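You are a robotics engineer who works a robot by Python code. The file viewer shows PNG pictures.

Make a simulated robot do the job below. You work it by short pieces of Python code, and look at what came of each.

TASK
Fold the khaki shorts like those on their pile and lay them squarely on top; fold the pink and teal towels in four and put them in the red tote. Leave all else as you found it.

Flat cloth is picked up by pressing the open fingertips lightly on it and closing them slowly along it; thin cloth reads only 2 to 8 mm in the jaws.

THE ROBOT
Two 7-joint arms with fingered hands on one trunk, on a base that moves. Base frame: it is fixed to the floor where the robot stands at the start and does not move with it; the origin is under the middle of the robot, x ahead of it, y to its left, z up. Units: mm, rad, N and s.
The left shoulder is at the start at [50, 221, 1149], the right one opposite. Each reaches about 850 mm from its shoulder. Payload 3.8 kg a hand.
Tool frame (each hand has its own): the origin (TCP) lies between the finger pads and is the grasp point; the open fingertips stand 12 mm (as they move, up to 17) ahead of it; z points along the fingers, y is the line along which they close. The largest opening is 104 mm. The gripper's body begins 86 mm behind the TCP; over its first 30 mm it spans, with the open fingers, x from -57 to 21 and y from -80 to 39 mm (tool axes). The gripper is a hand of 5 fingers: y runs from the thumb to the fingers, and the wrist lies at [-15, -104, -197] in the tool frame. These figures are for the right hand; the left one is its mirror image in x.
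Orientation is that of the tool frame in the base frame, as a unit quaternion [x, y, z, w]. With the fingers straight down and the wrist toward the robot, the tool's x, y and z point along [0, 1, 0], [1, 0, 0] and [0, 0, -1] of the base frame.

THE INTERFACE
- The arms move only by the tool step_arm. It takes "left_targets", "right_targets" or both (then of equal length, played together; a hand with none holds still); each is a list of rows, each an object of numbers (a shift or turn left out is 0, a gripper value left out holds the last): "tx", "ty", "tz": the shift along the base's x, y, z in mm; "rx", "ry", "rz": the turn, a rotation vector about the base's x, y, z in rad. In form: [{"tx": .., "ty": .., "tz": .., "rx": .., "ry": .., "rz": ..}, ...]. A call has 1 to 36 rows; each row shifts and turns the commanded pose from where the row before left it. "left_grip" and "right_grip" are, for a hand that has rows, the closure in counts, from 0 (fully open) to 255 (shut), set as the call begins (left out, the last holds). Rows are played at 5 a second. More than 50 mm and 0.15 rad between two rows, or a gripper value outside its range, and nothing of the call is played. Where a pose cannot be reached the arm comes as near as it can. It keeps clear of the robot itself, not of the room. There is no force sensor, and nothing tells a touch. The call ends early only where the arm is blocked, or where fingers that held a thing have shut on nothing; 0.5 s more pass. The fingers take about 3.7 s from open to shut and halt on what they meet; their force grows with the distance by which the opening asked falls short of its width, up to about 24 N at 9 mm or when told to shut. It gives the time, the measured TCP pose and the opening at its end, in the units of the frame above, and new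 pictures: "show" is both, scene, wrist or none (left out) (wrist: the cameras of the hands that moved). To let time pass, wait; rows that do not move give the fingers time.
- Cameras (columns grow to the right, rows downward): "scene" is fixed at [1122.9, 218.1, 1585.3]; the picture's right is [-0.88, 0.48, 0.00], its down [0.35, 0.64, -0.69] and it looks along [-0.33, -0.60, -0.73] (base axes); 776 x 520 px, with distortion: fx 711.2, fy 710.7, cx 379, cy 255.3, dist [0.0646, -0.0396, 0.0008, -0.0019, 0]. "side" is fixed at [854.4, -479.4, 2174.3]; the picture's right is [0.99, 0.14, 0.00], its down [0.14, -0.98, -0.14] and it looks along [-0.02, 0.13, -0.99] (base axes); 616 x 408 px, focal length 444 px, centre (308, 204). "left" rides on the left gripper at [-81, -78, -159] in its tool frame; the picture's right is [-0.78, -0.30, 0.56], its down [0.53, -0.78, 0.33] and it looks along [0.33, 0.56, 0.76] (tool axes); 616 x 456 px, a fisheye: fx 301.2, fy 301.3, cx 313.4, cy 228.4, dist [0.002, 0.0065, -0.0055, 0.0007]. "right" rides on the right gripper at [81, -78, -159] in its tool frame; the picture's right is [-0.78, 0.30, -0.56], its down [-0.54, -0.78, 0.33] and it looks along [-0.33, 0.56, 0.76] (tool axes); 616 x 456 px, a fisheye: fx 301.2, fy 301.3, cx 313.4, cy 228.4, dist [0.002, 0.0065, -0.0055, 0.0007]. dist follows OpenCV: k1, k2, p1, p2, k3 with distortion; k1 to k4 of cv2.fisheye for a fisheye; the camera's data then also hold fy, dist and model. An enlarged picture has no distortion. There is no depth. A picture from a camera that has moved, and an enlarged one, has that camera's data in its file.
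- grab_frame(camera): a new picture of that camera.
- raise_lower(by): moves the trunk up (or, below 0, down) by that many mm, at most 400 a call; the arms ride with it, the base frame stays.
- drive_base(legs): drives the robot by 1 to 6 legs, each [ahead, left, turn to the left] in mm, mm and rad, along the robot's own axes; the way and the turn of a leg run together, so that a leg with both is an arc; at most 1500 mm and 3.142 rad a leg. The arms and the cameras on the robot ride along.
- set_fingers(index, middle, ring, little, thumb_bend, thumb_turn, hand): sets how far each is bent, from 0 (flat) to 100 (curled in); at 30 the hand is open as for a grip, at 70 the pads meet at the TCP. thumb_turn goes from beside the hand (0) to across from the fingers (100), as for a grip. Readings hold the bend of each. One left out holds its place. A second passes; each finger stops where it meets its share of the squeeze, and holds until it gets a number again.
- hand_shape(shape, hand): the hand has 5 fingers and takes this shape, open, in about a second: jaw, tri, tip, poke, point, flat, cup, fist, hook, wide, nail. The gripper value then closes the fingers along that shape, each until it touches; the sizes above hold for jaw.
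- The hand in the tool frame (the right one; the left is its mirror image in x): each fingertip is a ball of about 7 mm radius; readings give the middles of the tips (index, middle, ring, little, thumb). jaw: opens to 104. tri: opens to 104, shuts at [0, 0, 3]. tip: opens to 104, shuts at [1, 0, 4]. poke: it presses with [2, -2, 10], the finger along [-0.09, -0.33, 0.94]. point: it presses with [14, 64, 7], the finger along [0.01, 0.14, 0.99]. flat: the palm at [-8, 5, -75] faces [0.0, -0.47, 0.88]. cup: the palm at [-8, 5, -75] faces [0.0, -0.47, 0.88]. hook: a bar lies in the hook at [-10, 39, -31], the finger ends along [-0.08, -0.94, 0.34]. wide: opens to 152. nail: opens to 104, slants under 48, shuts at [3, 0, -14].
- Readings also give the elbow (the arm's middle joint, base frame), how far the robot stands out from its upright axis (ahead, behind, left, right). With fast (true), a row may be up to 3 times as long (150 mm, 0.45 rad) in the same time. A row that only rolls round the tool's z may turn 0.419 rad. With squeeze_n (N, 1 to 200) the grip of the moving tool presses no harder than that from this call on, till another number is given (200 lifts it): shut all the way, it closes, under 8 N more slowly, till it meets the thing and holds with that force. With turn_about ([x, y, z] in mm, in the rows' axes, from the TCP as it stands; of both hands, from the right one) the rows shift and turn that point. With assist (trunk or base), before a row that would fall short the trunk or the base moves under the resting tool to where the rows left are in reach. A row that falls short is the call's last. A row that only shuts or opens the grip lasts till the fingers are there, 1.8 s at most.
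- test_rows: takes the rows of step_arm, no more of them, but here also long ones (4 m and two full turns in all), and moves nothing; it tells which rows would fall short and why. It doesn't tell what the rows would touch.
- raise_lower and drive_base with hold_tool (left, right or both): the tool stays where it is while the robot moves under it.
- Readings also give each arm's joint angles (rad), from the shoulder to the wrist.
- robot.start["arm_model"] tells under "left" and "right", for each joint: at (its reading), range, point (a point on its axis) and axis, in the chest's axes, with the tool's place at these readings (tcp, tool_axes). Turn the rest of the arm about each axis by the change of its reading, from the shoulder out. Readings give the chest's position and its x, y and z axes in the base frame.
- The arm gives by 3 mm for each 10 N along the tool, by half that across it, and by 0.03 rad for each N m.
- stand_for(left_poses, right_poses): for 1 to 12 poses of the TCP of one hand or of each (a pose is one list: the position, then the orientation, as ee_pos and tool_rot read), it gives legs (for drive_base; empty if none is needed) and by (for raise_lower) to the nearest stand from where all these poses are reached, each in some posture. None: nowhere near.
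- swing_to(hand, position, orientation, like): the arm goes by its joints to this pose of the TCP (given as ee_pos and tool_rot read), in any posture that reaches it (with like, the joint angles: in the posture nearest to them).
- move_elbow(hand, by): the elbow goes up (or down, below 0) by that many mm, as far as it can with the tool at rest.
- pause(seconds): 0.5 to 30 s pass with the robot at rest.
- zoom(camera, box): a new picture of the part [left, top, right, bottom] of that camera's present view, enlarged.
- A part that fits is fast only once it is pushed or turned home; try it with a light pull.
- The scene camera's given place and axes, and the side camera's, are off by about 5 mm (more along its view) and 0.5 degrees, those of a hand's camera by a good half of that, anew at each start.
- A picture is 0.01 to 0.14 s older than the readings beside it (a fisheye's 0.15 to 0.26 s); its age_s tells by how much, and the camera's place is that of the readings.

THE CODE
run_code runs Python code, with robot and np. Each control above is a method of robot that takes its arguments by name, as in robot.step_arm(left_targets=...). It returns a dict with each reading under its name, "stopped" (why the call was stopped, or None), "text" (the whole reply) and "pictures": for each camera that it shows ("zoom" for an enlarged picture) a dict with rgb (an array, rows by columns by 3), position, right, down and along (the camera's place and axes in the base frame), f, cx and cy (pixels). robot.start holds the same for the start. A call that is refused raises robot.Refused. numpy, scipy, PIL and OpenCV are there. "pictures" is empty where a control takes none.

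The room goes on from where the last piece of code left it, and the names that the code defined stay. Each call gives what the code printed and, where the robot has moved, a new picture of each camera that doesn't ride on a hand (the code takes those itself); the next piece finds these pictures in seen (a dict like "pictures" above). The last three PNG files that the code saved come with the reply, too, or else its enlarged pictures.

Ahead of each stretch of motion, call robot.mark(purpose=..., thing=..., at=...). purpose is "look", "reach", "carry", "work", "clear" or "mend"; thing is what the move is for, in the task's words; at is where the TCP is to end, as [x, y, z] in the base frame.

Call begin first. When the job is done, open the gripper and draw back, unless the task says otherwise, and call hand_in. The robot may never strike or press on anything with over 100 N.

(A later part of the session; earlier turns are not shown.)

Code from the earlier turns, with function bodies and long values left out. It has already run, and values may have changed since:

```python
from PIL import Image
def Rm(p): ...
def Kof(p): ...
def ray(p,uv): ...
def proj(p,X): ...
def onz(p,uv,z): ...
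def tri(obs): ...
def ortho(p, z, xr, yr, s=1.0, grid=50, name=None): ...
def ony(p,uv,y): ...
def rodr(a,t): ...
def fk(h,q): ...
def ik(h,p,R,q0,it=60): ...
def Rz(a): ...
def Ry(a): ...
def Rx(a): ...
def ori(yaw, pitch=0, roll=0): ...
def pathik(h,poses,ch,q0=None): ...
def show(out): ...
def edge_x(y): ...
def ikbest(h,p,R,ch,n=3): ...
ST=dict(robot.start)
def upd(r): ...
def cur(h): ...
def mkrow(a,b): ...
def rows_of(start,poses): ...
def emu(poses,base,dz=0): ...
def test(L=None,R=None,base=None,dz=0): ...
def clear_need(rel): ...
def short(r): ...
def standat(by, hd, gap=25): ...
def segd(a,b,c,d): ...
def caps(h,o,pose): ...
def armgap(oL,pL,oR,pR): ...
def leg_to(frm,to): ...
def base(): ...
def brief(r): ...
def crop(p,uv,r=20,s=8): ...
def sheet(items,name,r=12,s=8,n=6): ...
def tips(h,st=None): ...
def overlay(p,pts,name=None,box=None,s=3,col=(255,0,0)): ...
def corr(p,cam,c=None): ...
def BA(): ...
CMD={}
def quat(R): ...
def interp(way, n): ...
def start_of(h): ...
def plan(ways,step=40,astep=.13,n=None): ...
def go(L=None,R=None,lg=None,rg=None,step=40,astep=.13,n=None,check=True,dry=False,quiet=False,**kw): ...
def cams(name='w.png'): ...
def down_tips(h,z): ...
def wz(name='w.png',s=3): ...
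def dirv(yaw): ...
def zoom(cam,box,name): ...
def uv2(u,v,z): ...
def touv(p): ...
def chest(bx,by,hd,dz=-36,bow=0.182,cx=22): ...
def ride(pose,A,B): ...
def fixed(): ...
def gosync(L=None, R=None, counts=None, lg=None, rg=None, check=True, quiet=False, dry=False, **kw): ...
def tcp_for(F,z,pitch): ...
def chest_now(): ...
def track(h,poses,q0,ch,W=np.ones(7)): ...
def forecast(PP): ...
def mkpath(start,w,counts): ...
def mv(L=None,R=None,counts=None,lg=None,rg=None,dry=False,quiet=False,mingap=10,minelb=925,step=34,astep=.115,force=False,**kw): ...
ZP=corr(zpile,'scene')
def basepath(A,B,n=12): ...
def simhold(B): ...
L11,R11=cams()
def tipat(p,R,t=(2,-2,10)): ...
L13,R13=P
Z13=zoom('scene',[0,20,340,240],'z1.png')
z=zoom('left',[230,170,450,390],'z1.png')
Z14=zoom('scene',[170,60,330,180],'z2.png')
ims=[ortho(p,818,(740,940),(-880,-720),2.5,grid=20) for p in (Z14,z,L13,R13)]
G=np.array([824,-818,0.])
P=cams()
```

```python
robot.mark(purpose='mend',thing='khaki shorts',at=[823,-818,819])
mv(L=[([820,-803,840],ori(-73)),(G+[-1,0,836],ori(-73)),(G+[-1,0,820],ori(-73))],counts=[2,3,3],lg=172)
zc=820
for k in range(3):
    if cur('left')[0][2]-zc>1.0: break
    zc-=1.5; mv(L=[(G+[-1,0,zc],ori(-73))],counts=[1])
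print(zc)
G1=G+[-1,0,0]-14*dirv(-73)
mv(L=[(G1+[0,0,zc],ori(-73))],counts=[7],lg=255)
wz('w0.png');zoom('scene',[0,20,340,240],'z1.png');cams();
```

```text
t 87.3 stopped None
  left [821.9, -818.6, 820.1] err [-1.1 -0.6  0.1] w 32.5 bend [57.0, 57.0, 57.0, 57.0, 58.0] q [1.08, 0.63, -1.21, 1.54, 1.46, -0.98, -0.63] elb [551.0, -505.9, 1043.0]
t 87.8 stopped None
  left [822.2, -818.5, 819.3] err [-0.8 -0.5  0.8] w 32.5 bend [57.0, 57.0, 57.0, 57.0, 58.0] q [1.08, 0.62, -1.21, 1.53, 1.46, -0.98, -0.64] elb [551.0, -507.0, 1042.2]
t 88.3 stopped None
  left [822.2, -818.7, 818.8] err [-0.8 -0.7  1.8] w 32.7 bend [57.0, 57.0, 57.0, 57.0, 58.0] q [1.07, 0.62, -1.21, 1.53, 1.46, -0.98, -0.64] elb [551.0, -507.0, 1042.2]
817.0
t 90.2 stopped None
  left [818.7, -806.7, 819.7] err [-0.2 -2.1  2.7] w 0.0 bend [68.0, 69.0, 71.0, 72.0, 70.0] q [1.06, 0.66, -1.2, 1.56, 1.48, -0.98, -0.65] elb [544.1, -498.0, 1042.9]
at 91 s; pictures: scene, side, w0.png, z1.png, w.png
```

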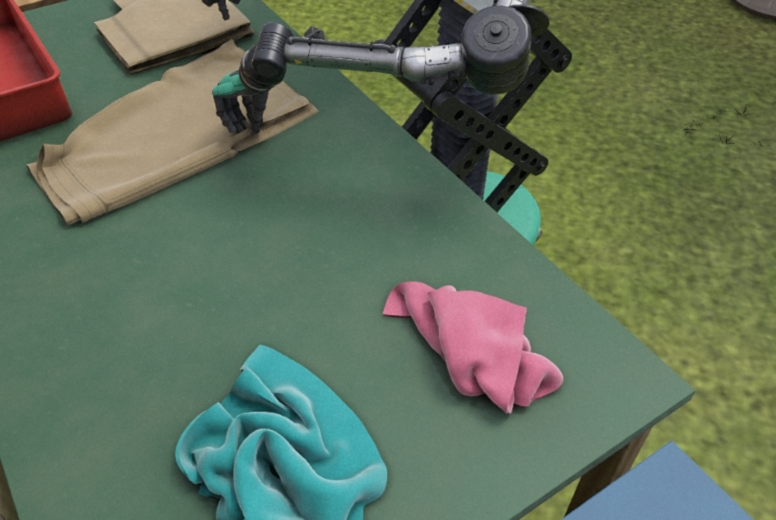

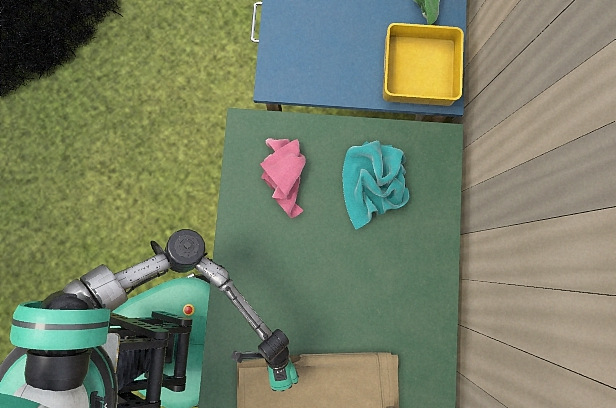

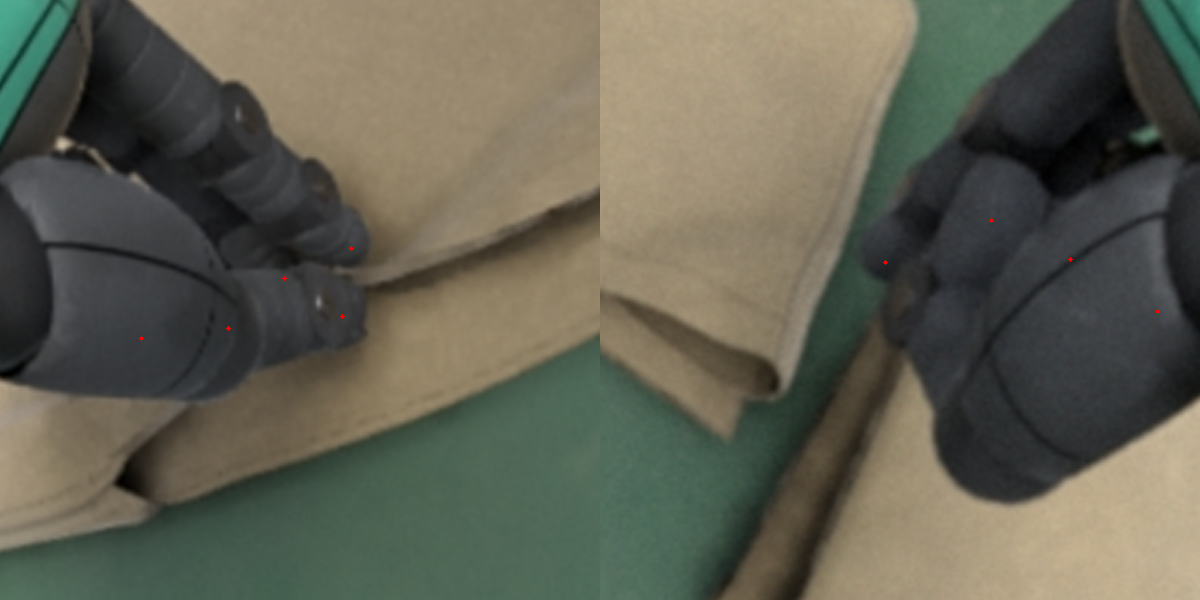

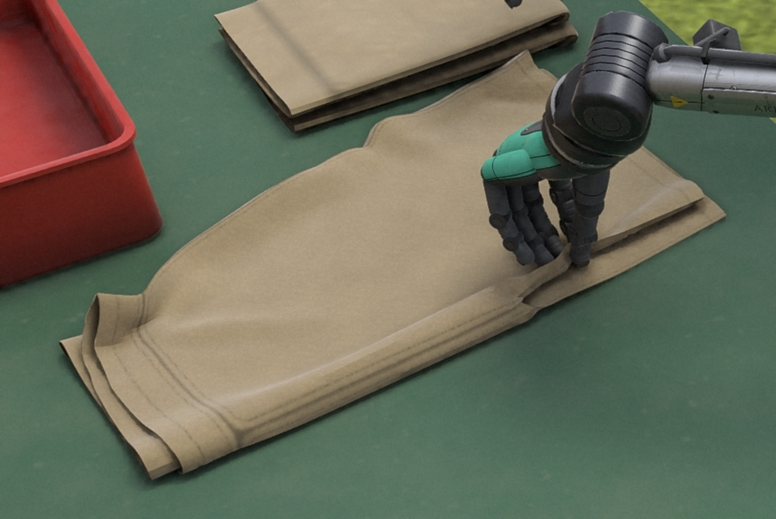

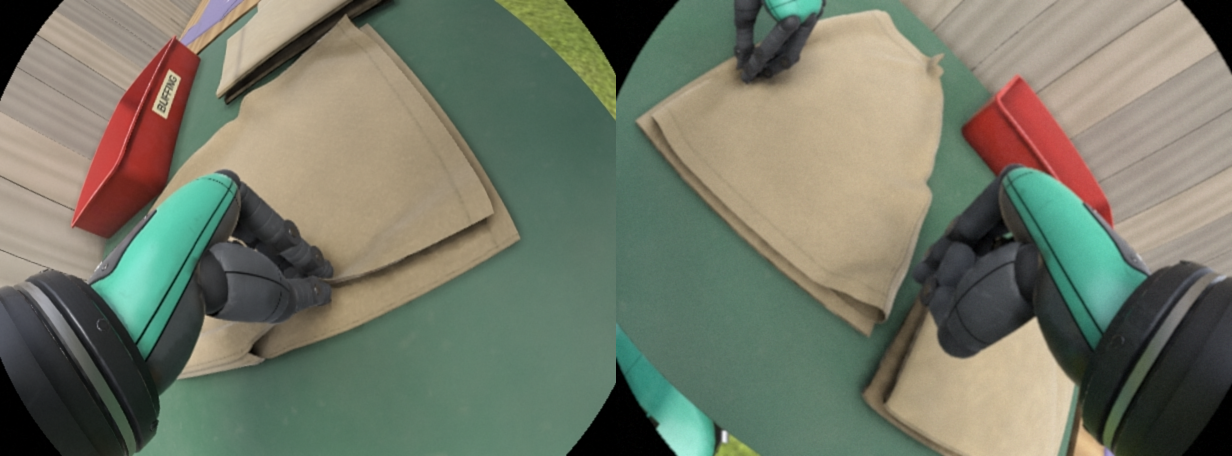

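```python
robot.mark(purpose='mend',thing='khaki shorts',at=[812,-786,826])
mv(L=[(G1+3*dirv(110)+[0,0,828],ori(-73)),(G1+20*dirv(112)+[0,0,826],ori(-74))],counts=[1,3])
P=cams('w0.png')
robot.mark(purpose='clear',thing='khaki shorts',at=[860,-790,880])
mv(L=[(G1+22*dirv(112)+[0,0,830],ori(-74)),([825,-785,870],ori(-60)),([880,-790,885],ori(-5))],counts=[4,3,9],lg=40)
L15,R15=cams();Z15=zoom('scene',[0,20,340,240],'z1.png');S15,D15=fixed()
ims=[ortho(p,813,(660,1240),(-1120,-680),1.0) for p in (Z15,L15,R15)]
Image.fromarray(np.hstack(ims)).save('o1.png')
```

```text
t 91.8 stopped None
  left [810.6, -786.5, 827.0] err [-0.8 -0.4  1. ] w 0.0 bend [67.0, 70.0, 72.0, 72.0, 70.0] q [1.05, 0.73, -1.18, 1.61, 1.5, -1.0, -0.68] elb [532.9, -483.1, 1048.0]
t 96.1 stopped None
  left [878.9, -790.7, 885.5] err [-1.1 -0.7  0.5] w 87.8 bend [36.0, 36.0, 36.0, 37.0, 37.0] q [1.14, 0.59, -1.19, 1.73, 0.64, -1.28, 0.92] elb [564.9, -514.9, 1054.0]
at 96 s; pictures: scene, side, w.png, z1.png, o1.png
```

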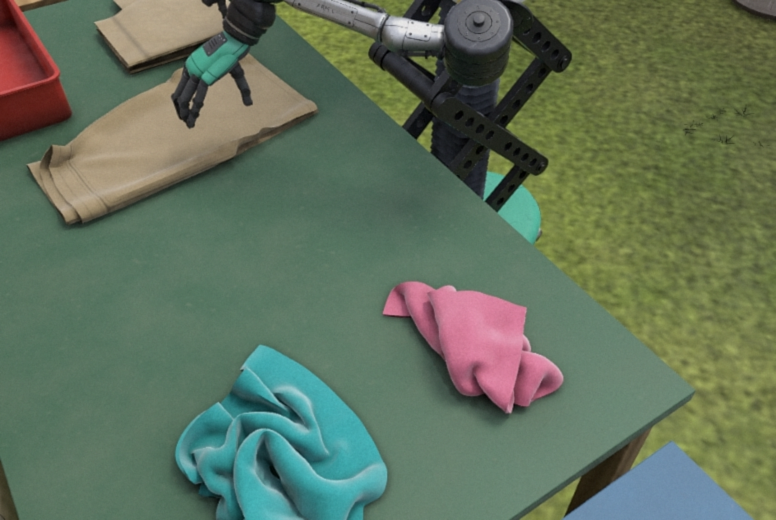

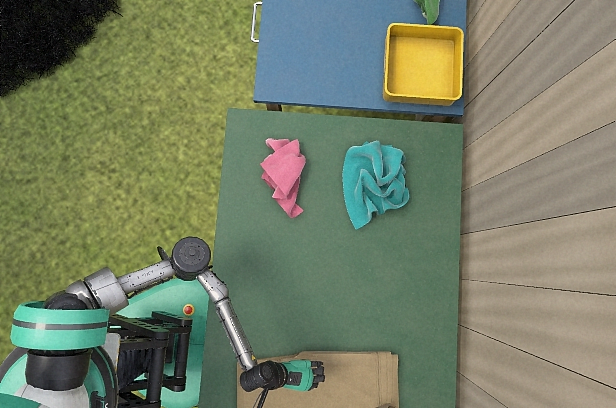

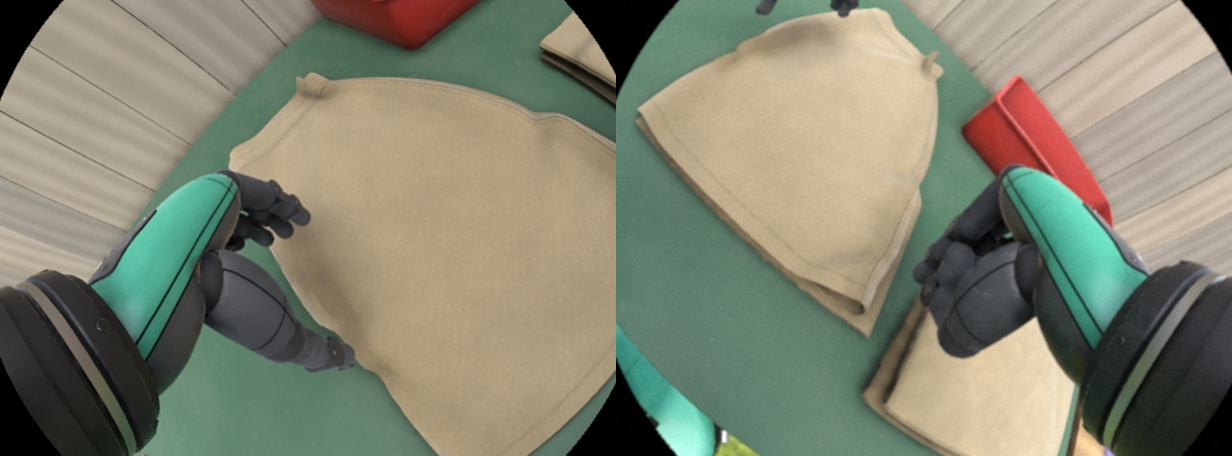

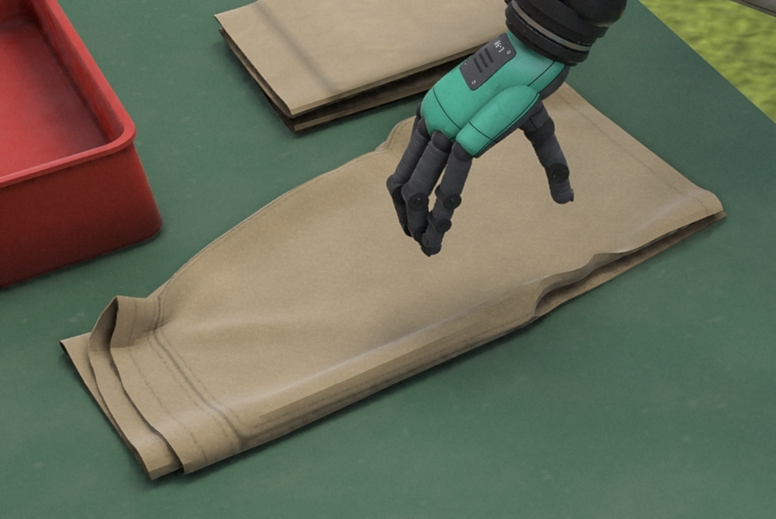

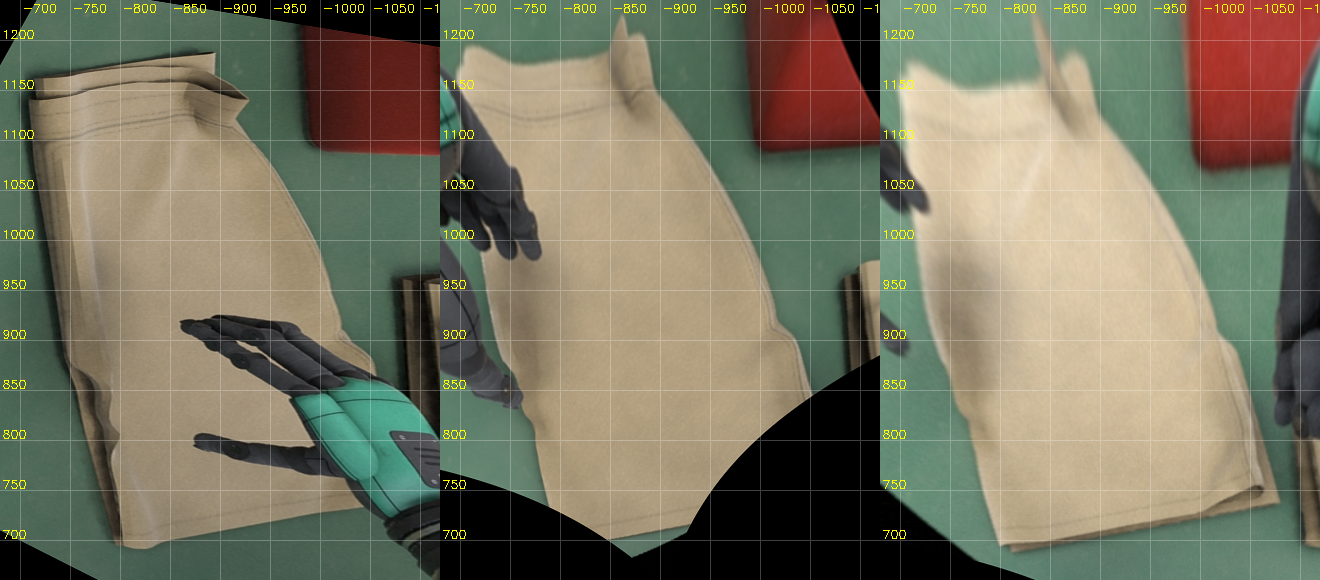

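```python
YS=9.8
GL=np.array([899.5,-782,0.]);GR=np.array([930,-962,0.])
robot.mark(purpose='reach',thing='khaki shorts',at=[930,-962,818])
r=upd(robot.hand_shape(shape='jaw',hand='right'))
mv(L=[(GL+[-4,0,868],ori(5)),(GL+[0,0,850],ori(YS)),(GL+[0,0,820],ori(YS))],R=[([860,-1005,885],ori(14,2)),(GR+[0,0,852],ori(YS)),(GR+[0,0,821],ori(YS))],counts=[4,4,3],rg=38)
P=cams();zoom('scene',[0,20,340,240],'z1.png');
```

```text
PLAN [4, 4, 3] every row is in reach gap -29 elbow over table {'left': 1030, 'right': 966} {'left_targets': (12, 0.04), 'right_targets': (31, 0.03)}
   left [ 1.08  0.48 -1.23  1.53  0.46 -1.28  1.15] [ 569. -545. 1030.]
   right [ 0.75  0.37 -0.68  1.51  0.34 -1.24  0.53] [  566. -1185.   966.]
Traceback (most recent call last):
  File "code56", line 5, in <module>
    mv(L=[(GL+[-4,0,868],ori(5)),(GL+[0,0,850],ori(YS)),(GL+[0,0,820],ori(YS))],R=[([860,-1005,885],ori(14,2)),(GR+[0,0,852],ori(YS)),(GR+[0,0,821],ori(YS))],counts=[4,4,3],rg=38)
    ~~^^^^^^^^^^^^^^^^^^^^^^^^^^^^^^^^^^^^^^^^^^^^^^^^^^^^^^^^^^^^^^^^^^^^^^^^^^^^^^^^^^^^^^^^^^^^^^^^^^^^^^^^^^^^^^^^^^^^^^^^^^^^^^^^^^^^^^^^^^^^^^^^^^^^^^^^^^^^^^^^^^^^^^^^^^^^^
  File "code38", line 34, in mv
    if not force: raise RuntimeError('plan refused')
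                  ^^^^^^^^^^^^^^^^^^^^^^^^^^^^^^^^^^
RuntimeError: plan refused
at 97 s; pictures: scene, side
```

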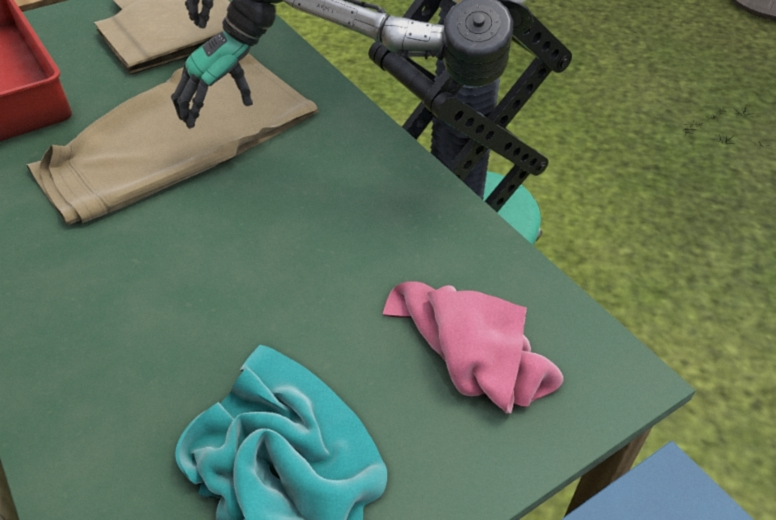

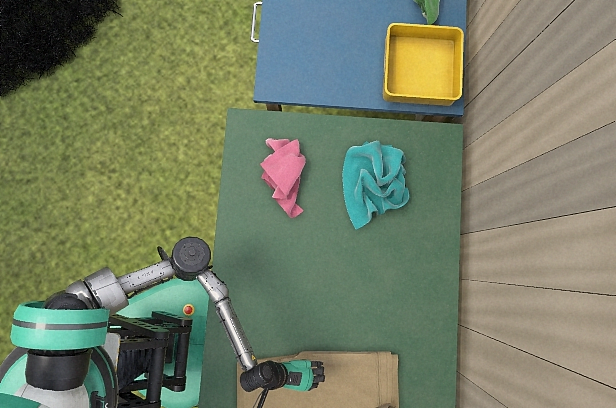

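```python
GL=np.array([899,-780,0.]);GR=np.array([932,-973,0.]);YL,YR=1,26
mv(L=[(GL+[-4,0,868],ori(-2)),(GL+[0,0,850],ori(YL)),(GL+[0,0,820],ori(YL))],R=[([860,-1015,885],ori(22,2)),(GR+[0,0,852],ori(YR)),(GR+[0,0,821],ori(YR))],counts=[4,4,3],rg=38)
P=cams();zoom('scene',[0,20,340,240],'z1.png');
```

```text
t 100.2 stopped None
  left [898.1, -781.1, 821.0] err [-0.9 -1.1  1. ] w 87.8 bend [36.0, 36.0, 36.0, 37.0, 37.0] q [1.08, 0.53, -1.24, 1.56, 0.53, -1.18, 1.0] elb [563.9, -531.0, 1034.0]
  right [931.1, -973.4, 820.8] err [-0.9 -0.4 -0.2] w 86.3 bend [36.0, 36.0, 36.0, 36.0, 38.0] q [0.76, 0.44, -0.66, 1.47, 0.6, -1.14, 0.18] elb [566.9, -1204.9, 973.8]
at 100 s; pictures: scene, side, w.png, z1.png
```

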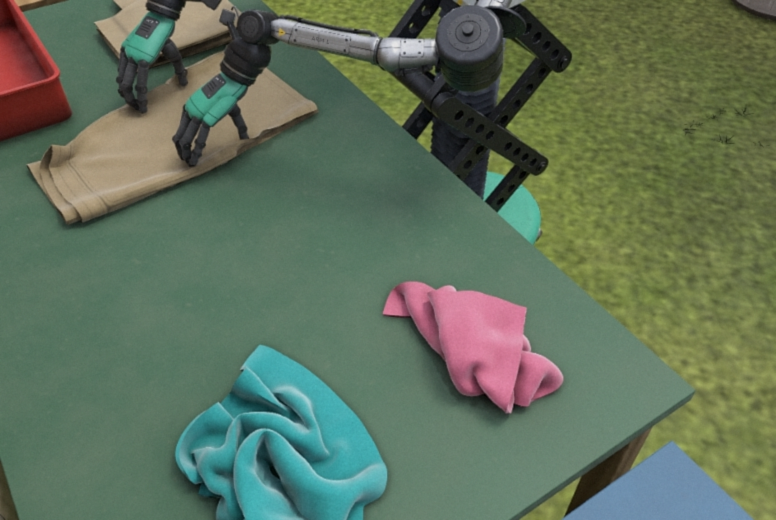

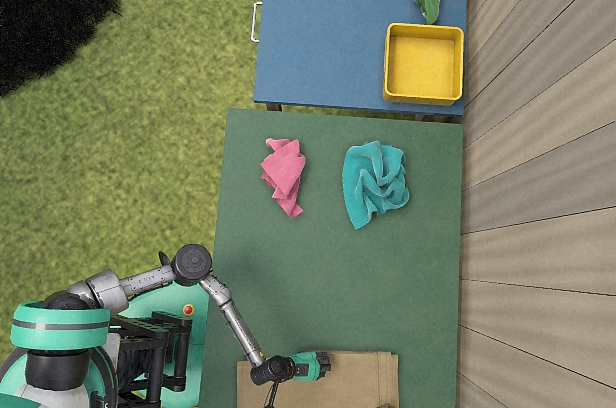

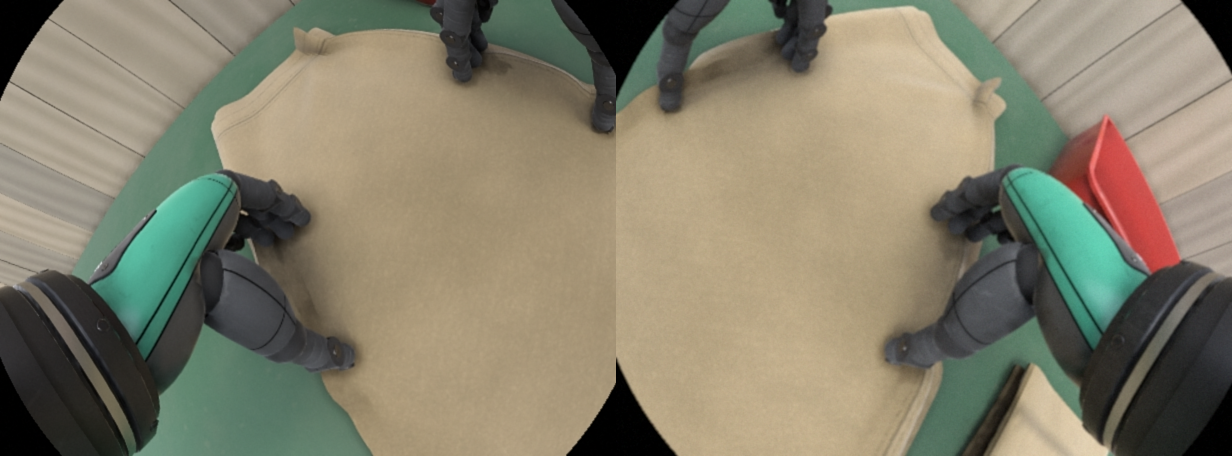

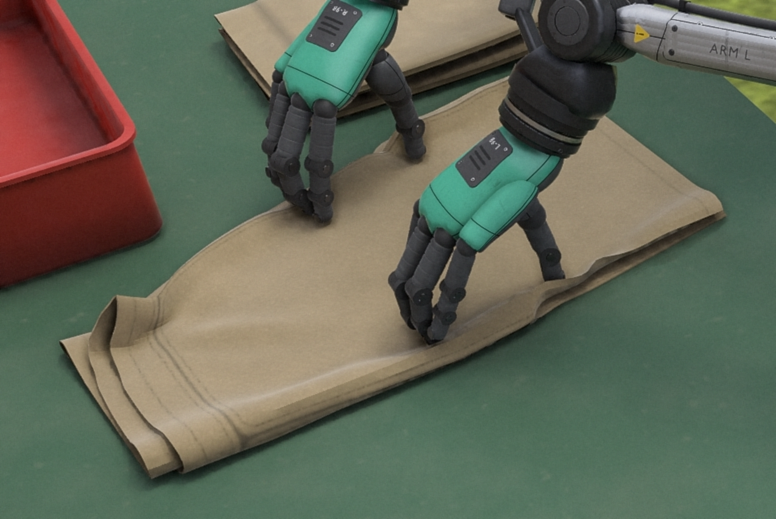

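```python
zl,zr=816.5,816.5
mv(L=[(GL+[0,0,zl],ori(YL))],R=[(GR+[0,0,zr],ori(YR))],counts=[1])
zl=cur('left')[0][2]-3.8; zr=cur('right')[0][2]-3.8
print(zl,zr)
robot.mark(purpose='work',thing='khaki shorts',at=[932,-973,817])
mv(L=[(GL+[0,0,zl],ori(YL))]*2,R=[(GR+[0,0,zr],ori(YR))]*2,counts=[1,15],lg=255,rg=255)
P=cams();zoom('scene',[0,20,340,240],'z1.png');
```

```text
t 100.8 stopped None
  left [898.1, -781.1, 819.5] err [-0.9 -1.1  3. ] w 87.6 bend [36.0, 36.0, 36.0, 37.0, 37.0] q [1.08, 0.53, -1.24, 1.56, 0.52, -1.18, 1.0] elb [564.0, -531.8, 1033.0]
  right [931.2, -973.3, 817.2] err [-0.8 -0.3  0.7] w 86.1 bend [36.0, 36.0, 36.0, 36.0, 38.0] q [0.76, 0.44, -0.66, 1.47, 0.6, -1.13, 0.18] elb [566.0, -1204.1, 972.9]
815.7 813.4000000000001
t 104.5 stopped None
  left [897.6, -781.9, 819.8] err [-1.4 -1.9  4.1] w 3.4 bend [68.0, 70.0, 71.0, 72.0, 67.0] q [1.08, 0.52, -1.24, 1.56, 0.52, -1.17, 1.0] elb [564.0, -531.8, 1033.0]
  right [931.6, -971.5, 818.2] err [-0.4  1.5  4.8] w 5.9 bend [67.0, 68.0, 71.0, 71.0, 66.0] q [0.76, 0.43, -0.66, 1.46, 0.6, -1.13, 0.17] elb [566.9, -1202.9, 974.0]
at 105 s; pictures: scene, side, w.png, z1.png
```

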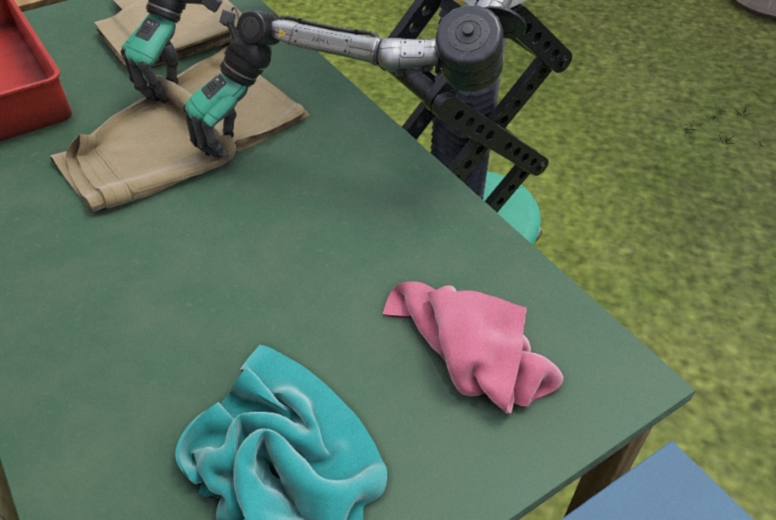

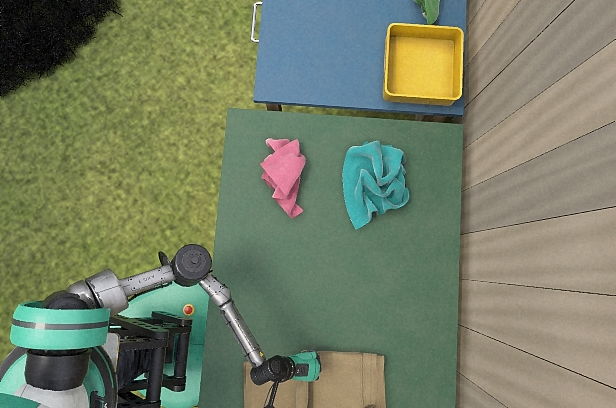

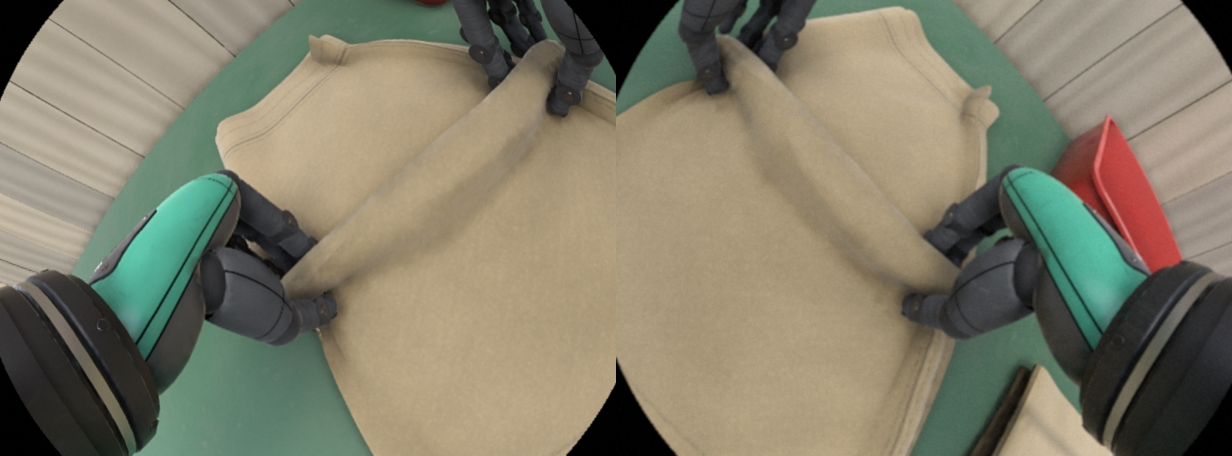

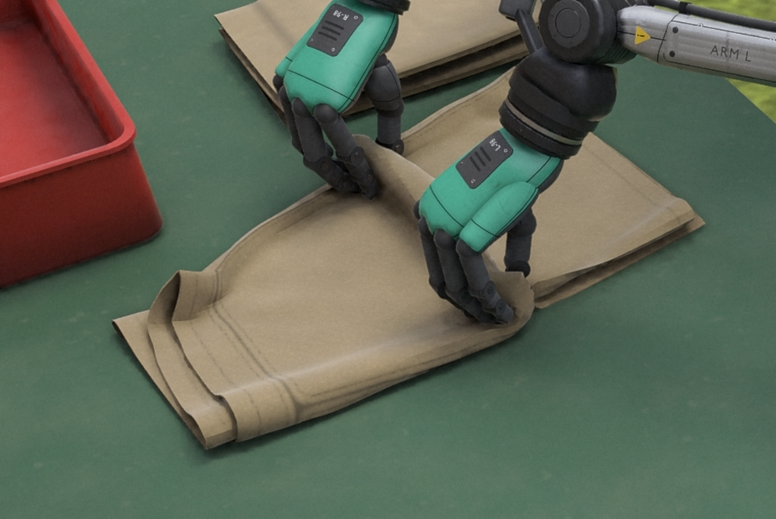

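```python
def rel(x,y,z,b=None):
    b=b or base(); return np.r_[np.array(b[:2])+Rz(b[2])[:2,:2]@[x,y],z]
hd=np.degrees(base()[2])
robot.mark(purpose='carry',thing='khaki shorts',at=list(map(float,rel(625,-110,1105))))
mv(L=[(GL+[0,0,850],ori(YL))],R=[(GR+[0,0,850],ori(YR))],counts=[3])
zoom('scene',[0,20,340,240],'z0.png')
if min(ST['left_grip_width'],ST['right_grip_width'])>1:
    mv(L=[(GL+[8,0,980],ori(YL-3)),(rel(625,86,1105),ori(hd-8.8))],R=[(GR+[0,-2,980],ori(YR-3)),(rel(625,-110,1105),ori(hd+16.2))],counts=[5,5])
P=cams();zoom('scene',[0,0,340,240],'z1.png');
```

```text
t 106.0 stopped None
  left [897.7, -781.9, 849.8] err [-1.3 -1.9 -0.2] w 0.0 bend [68.0, 71.0, 71.0, 72.0, 66.0] q [1.11, 0.54, -1.2, 1.61, 0.56, -1.24, 0.98] elb [566.9, -528.0, 1041.9]
  right [931.0, -972.0, 848.9] err [-1.   1.  -1.1] w 0.0 bend [69.0, 71.0, 71.0, 72.0, 65.0] q [0.79, 0.44, -0.64, 1.52, 0.61, -1.21, 0.19] elb [573.0, -1206.0, 981.0]
at 106 s; pictures: scene, side, z0.png, w.png, z1.png
```

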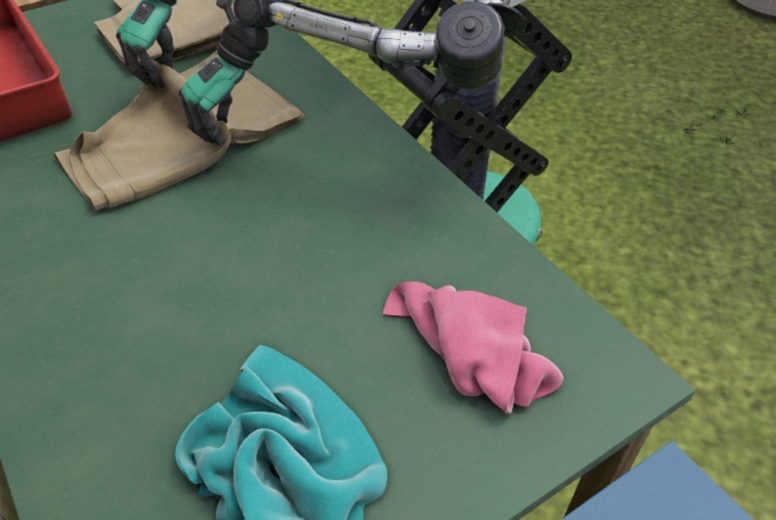

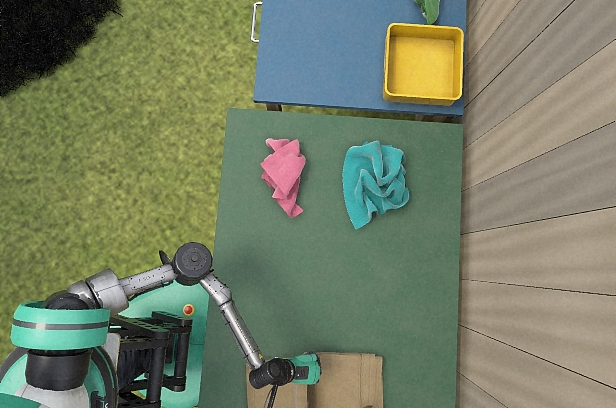

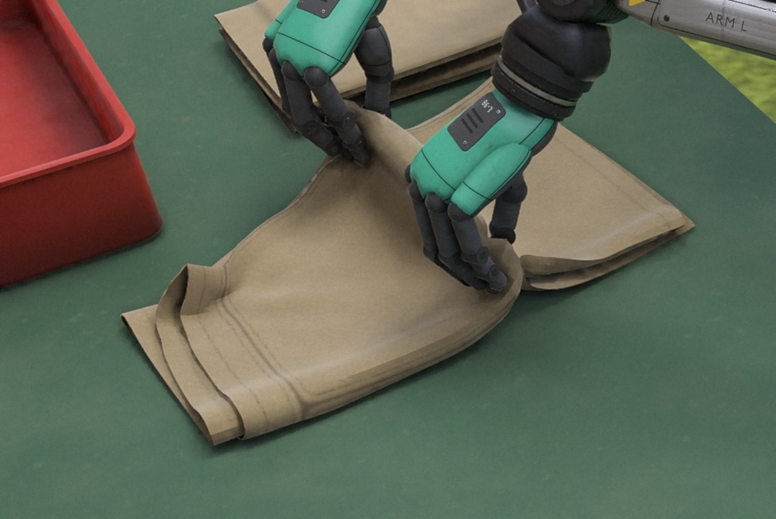

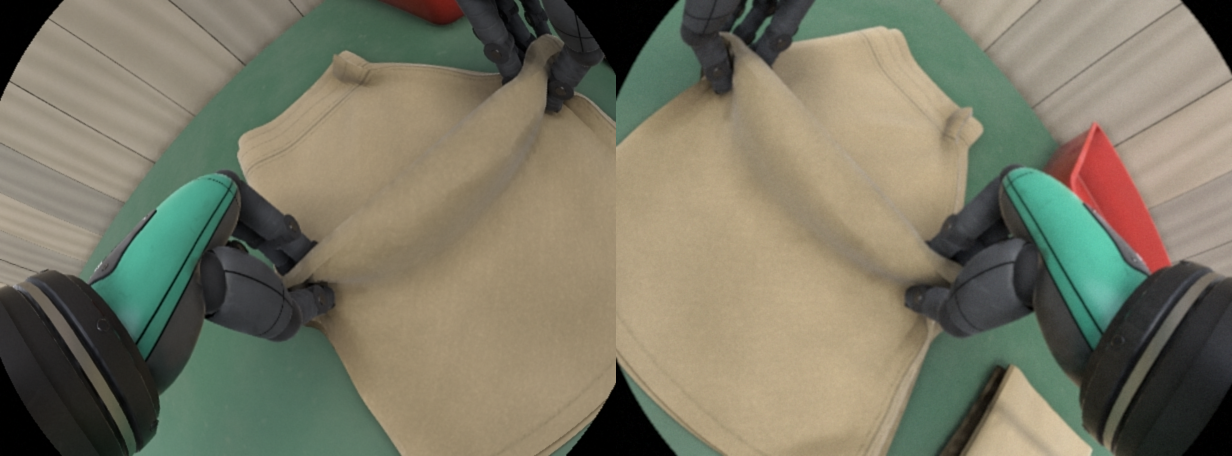

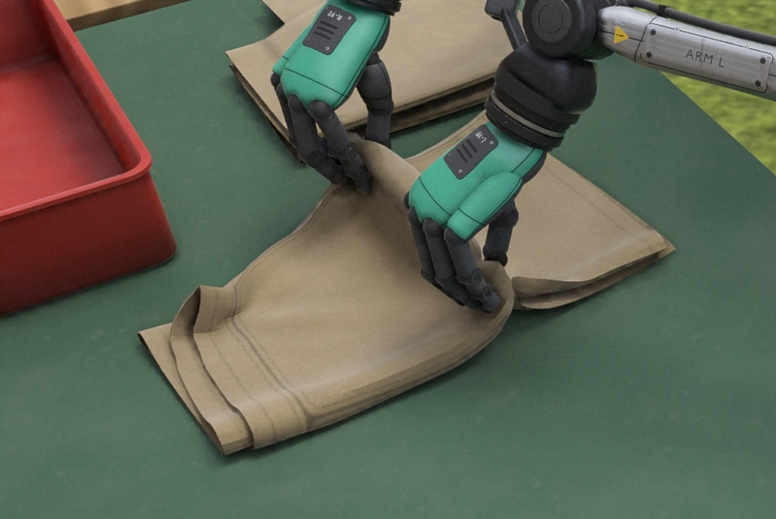

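```python
mv(L=[(GL+[6,-1,980],ori(YL-3)),(rel(625,86,1105),ori(hd-8.8))],R=[(GR+[2,-2,980],ori(YR-3)),(rel(625,-110,1105),ori(hd+16.2))],counts=[6,6])
P=cams();zoom('scene',[0,0,340,240],'z1.png')
ims=[ortho(p,828,(640,1020),(-1460,-1020),1.0) for p in (ZP,L11,R11)]
Image.fromarray(np.hstack(ims)).save('o1.png')
```

```text
t 108.9 stopped None
  left [937.6, -763.3, 1104.0] err [-0.9 -1.5 -1. ] w 0.0 bend [68.0, 71.0, 71.0, 72.0, 67.0] q [1.55, 0.46, -1.01, 1.43, 0.95, -1.54, 0.64] elb [613.0, -545.1, 1157.0]
  right [951.9, -956.2, 1103.9] err [ 0.1  1.2 -1.1] w 0.0 bend [69.0, 71.0, 72.0, 72.0, 66.0] q [1.31, 0.3, -0.57, 1.42, 0.69, -1.69, 0.29] elb [654.0, -1161.9, 1096.8]
at 109 s; pictures: scene, side, w.png, z1.png, o1.png
```

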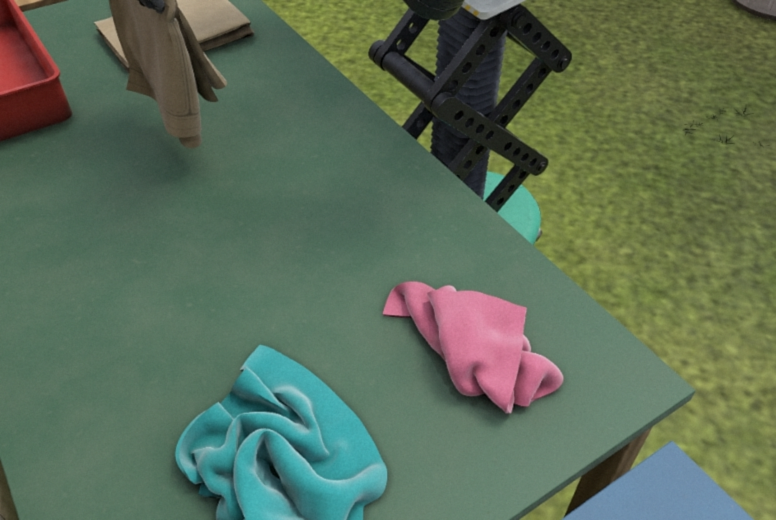

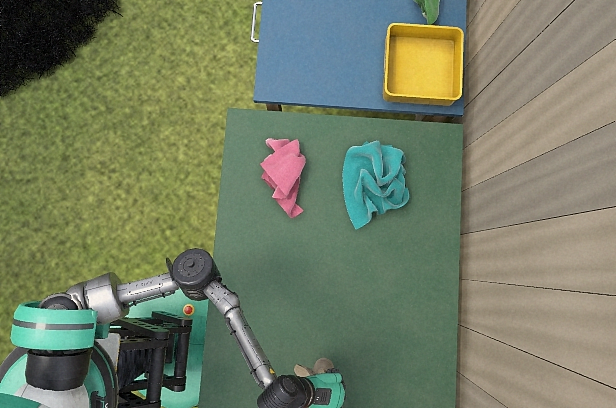

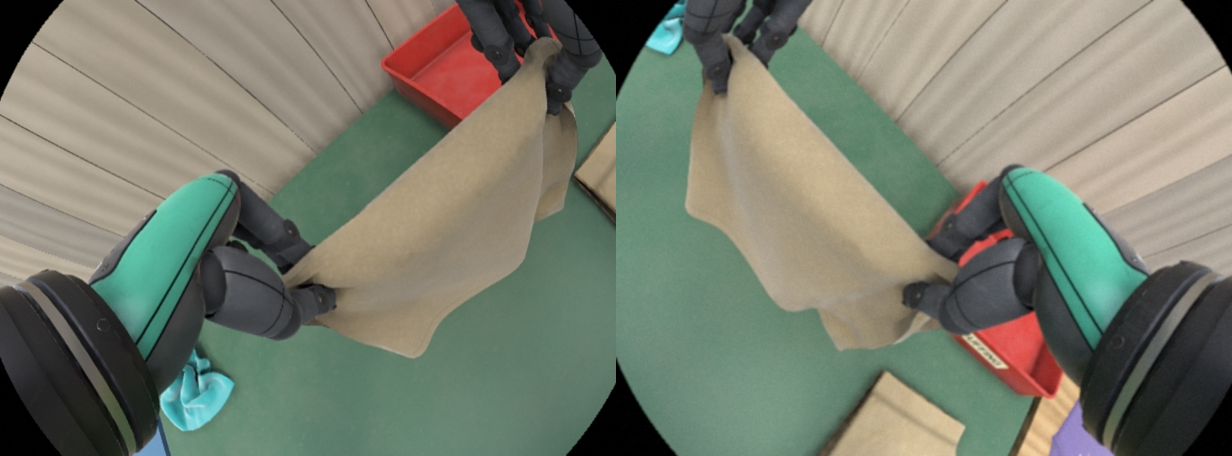

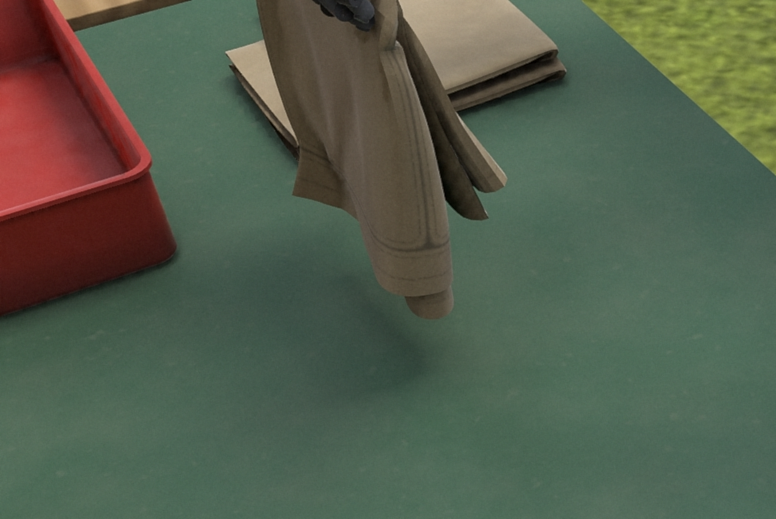

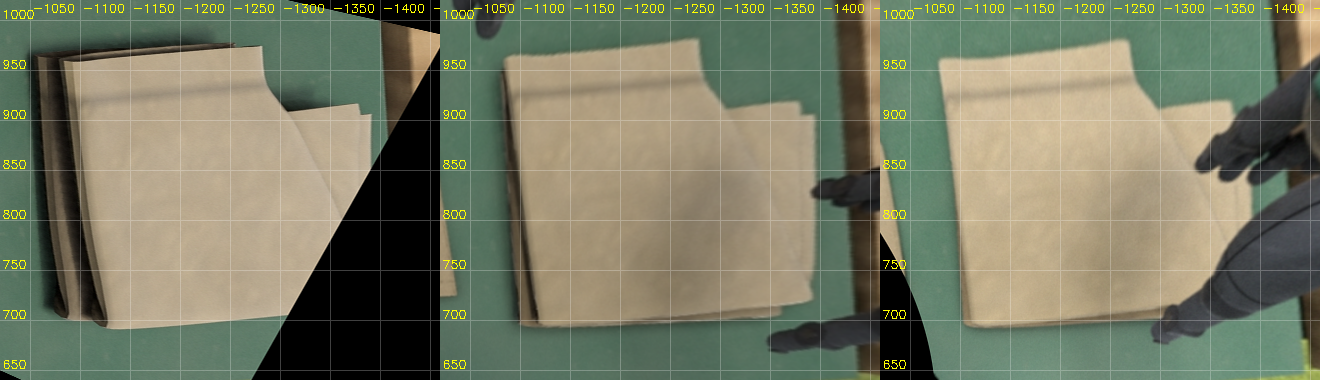

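```python
L16,R16=P;Z16=zoom('scene',[0,0,340,240],'z1.png');S16,D16=fixed()
zd=zoom('side',[280,340,380,408],'z2.png')
for nm,uv in dict(inner=(436,319),outer=(432,293),hem1=(487,219),hem2=(506,182),wcorner=(293,196)).items():
    print(nm,[onz(Z16,uv,z)[0].round().tolist() for z in (840,860,880,920,940)])
```

```text
inner [[936.0, -768.0, 840.0], [941.0, -742.0, 860.0], [946.0, -716.0, 880.0], [956.0, -663.0, 920.0], [961.0, -637.0, 940.0]]
outer [[928.0, -801.0, 840.0], [934.0, -774.0, 860.0], [939.0, -747.0, 880.0], [949.0, -693.0, 920.0], [954.0, -666.0, 940.0]]
hem1 [[856.0, -875.0, 840.0], [863.0, -846.0, 860.0], [870.0, -817.0, 880.0], [884.0, -758.0, 920.0], [891.0, -729.0, 940.0]]
hem2 [[823.0, -918.0, 840.0], [831.0, -888.0, 860.0], [839.0, -858.0, 880.0], [855.0, -797.0, 920.0], [863.0, -767.0, 940.0]]
wcorner [[987.0, -987.0, 840.0], [991.0, -955.0, 860.0], [995.0, -923.0, 880.0], [1002.0, -859.0, 920.0], [1005.0, -827.0, 940.0]]
at 112 s; pictures: z1.png, z2.png
```

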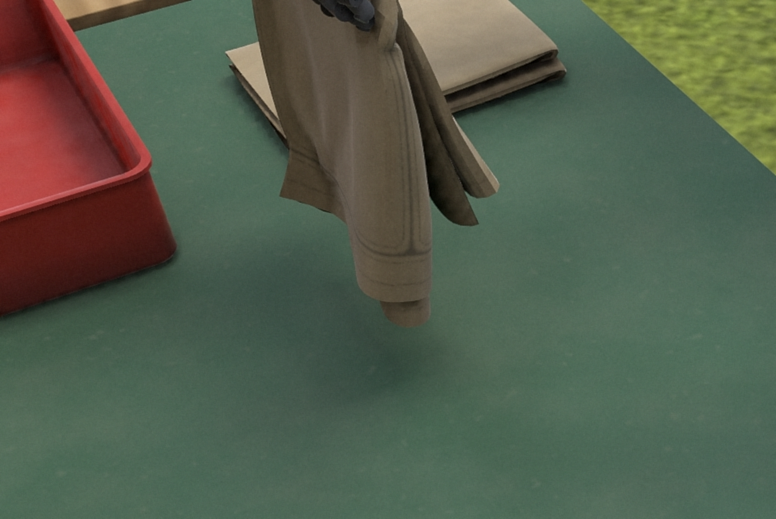

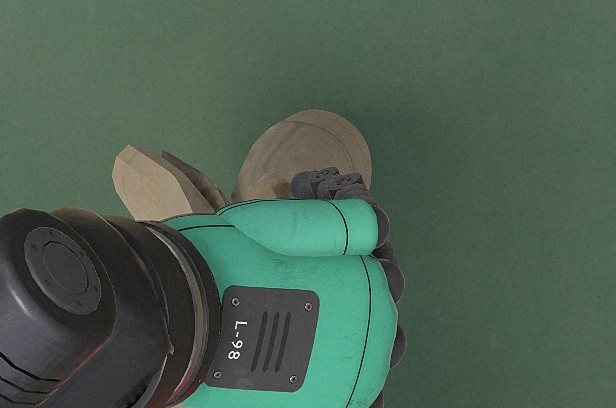

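```python
PA=np.radians(4.9);PU=np.array([np.cos(PA),np.sin(PA)]);PV=np.array([-PU[1],PU[0]]);P0=np.array([695,-1105.])
def pp(u,v,z): return np.r_[P0+u*PU+v*PV,z]
def topp(p): d=np.array(p[:2])-P0; return np.array([d@PU,d@PV])
A=base();T=Rz(PA-A[2]);off=T@(cur('left')[0]-[A[0],A[1],0])
tgt=pp(258,-40,0);B=(tgt[0]-off[0],tgt[1]-off[1],PA);print(B,topp(ride(cur('right'),A,B)[0]))
robot.mark(purpose='carry',thing='khaki shorts',at=list(map(float,ride(cur('right'),A,B)[0])))
r=upd(robot.drive_base(legs=[leg_to(A,B)]));brief(r);CMD.clear()
print(topp(cur('left')[0]),topp(cur('right')[0]))
P=cams();zoom('scene',[0,0,290,150],'z1.png');
```

```text
(np.float64(340.9900027097741), np.float64(-1260.4032651181021), np.float64(0.08552113334772216)) [ 259.2 -233.4]
t 115.0 stopped None base [335.5, -1255.5, 0.087]
  left [953.4, -1113.2, 1105.0] w 0.0 bend [68.0, 71.0, 71.0, 72.0, 67.0, 100.0] q [1.55, 0.459, -1.005, 1.429, 0.946, -1.543, 0.644] elb [625.1, -900.1, 1157.1]
  right [971.4, -1305.9, 1104.1] w 0.0 bend [69.0, 71.0, 72.0, 72.0, 66.0, 100.0] q [1.307, 0.297, -0.569, 1.421, 0.686, -1.693, 0.286] elb [677.8, -1517.1, 1097.0]
[256.8 -30.2] [ 258.2 -223.8]
at 116 s; pictures: scene, side, w.png, z1.png
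```

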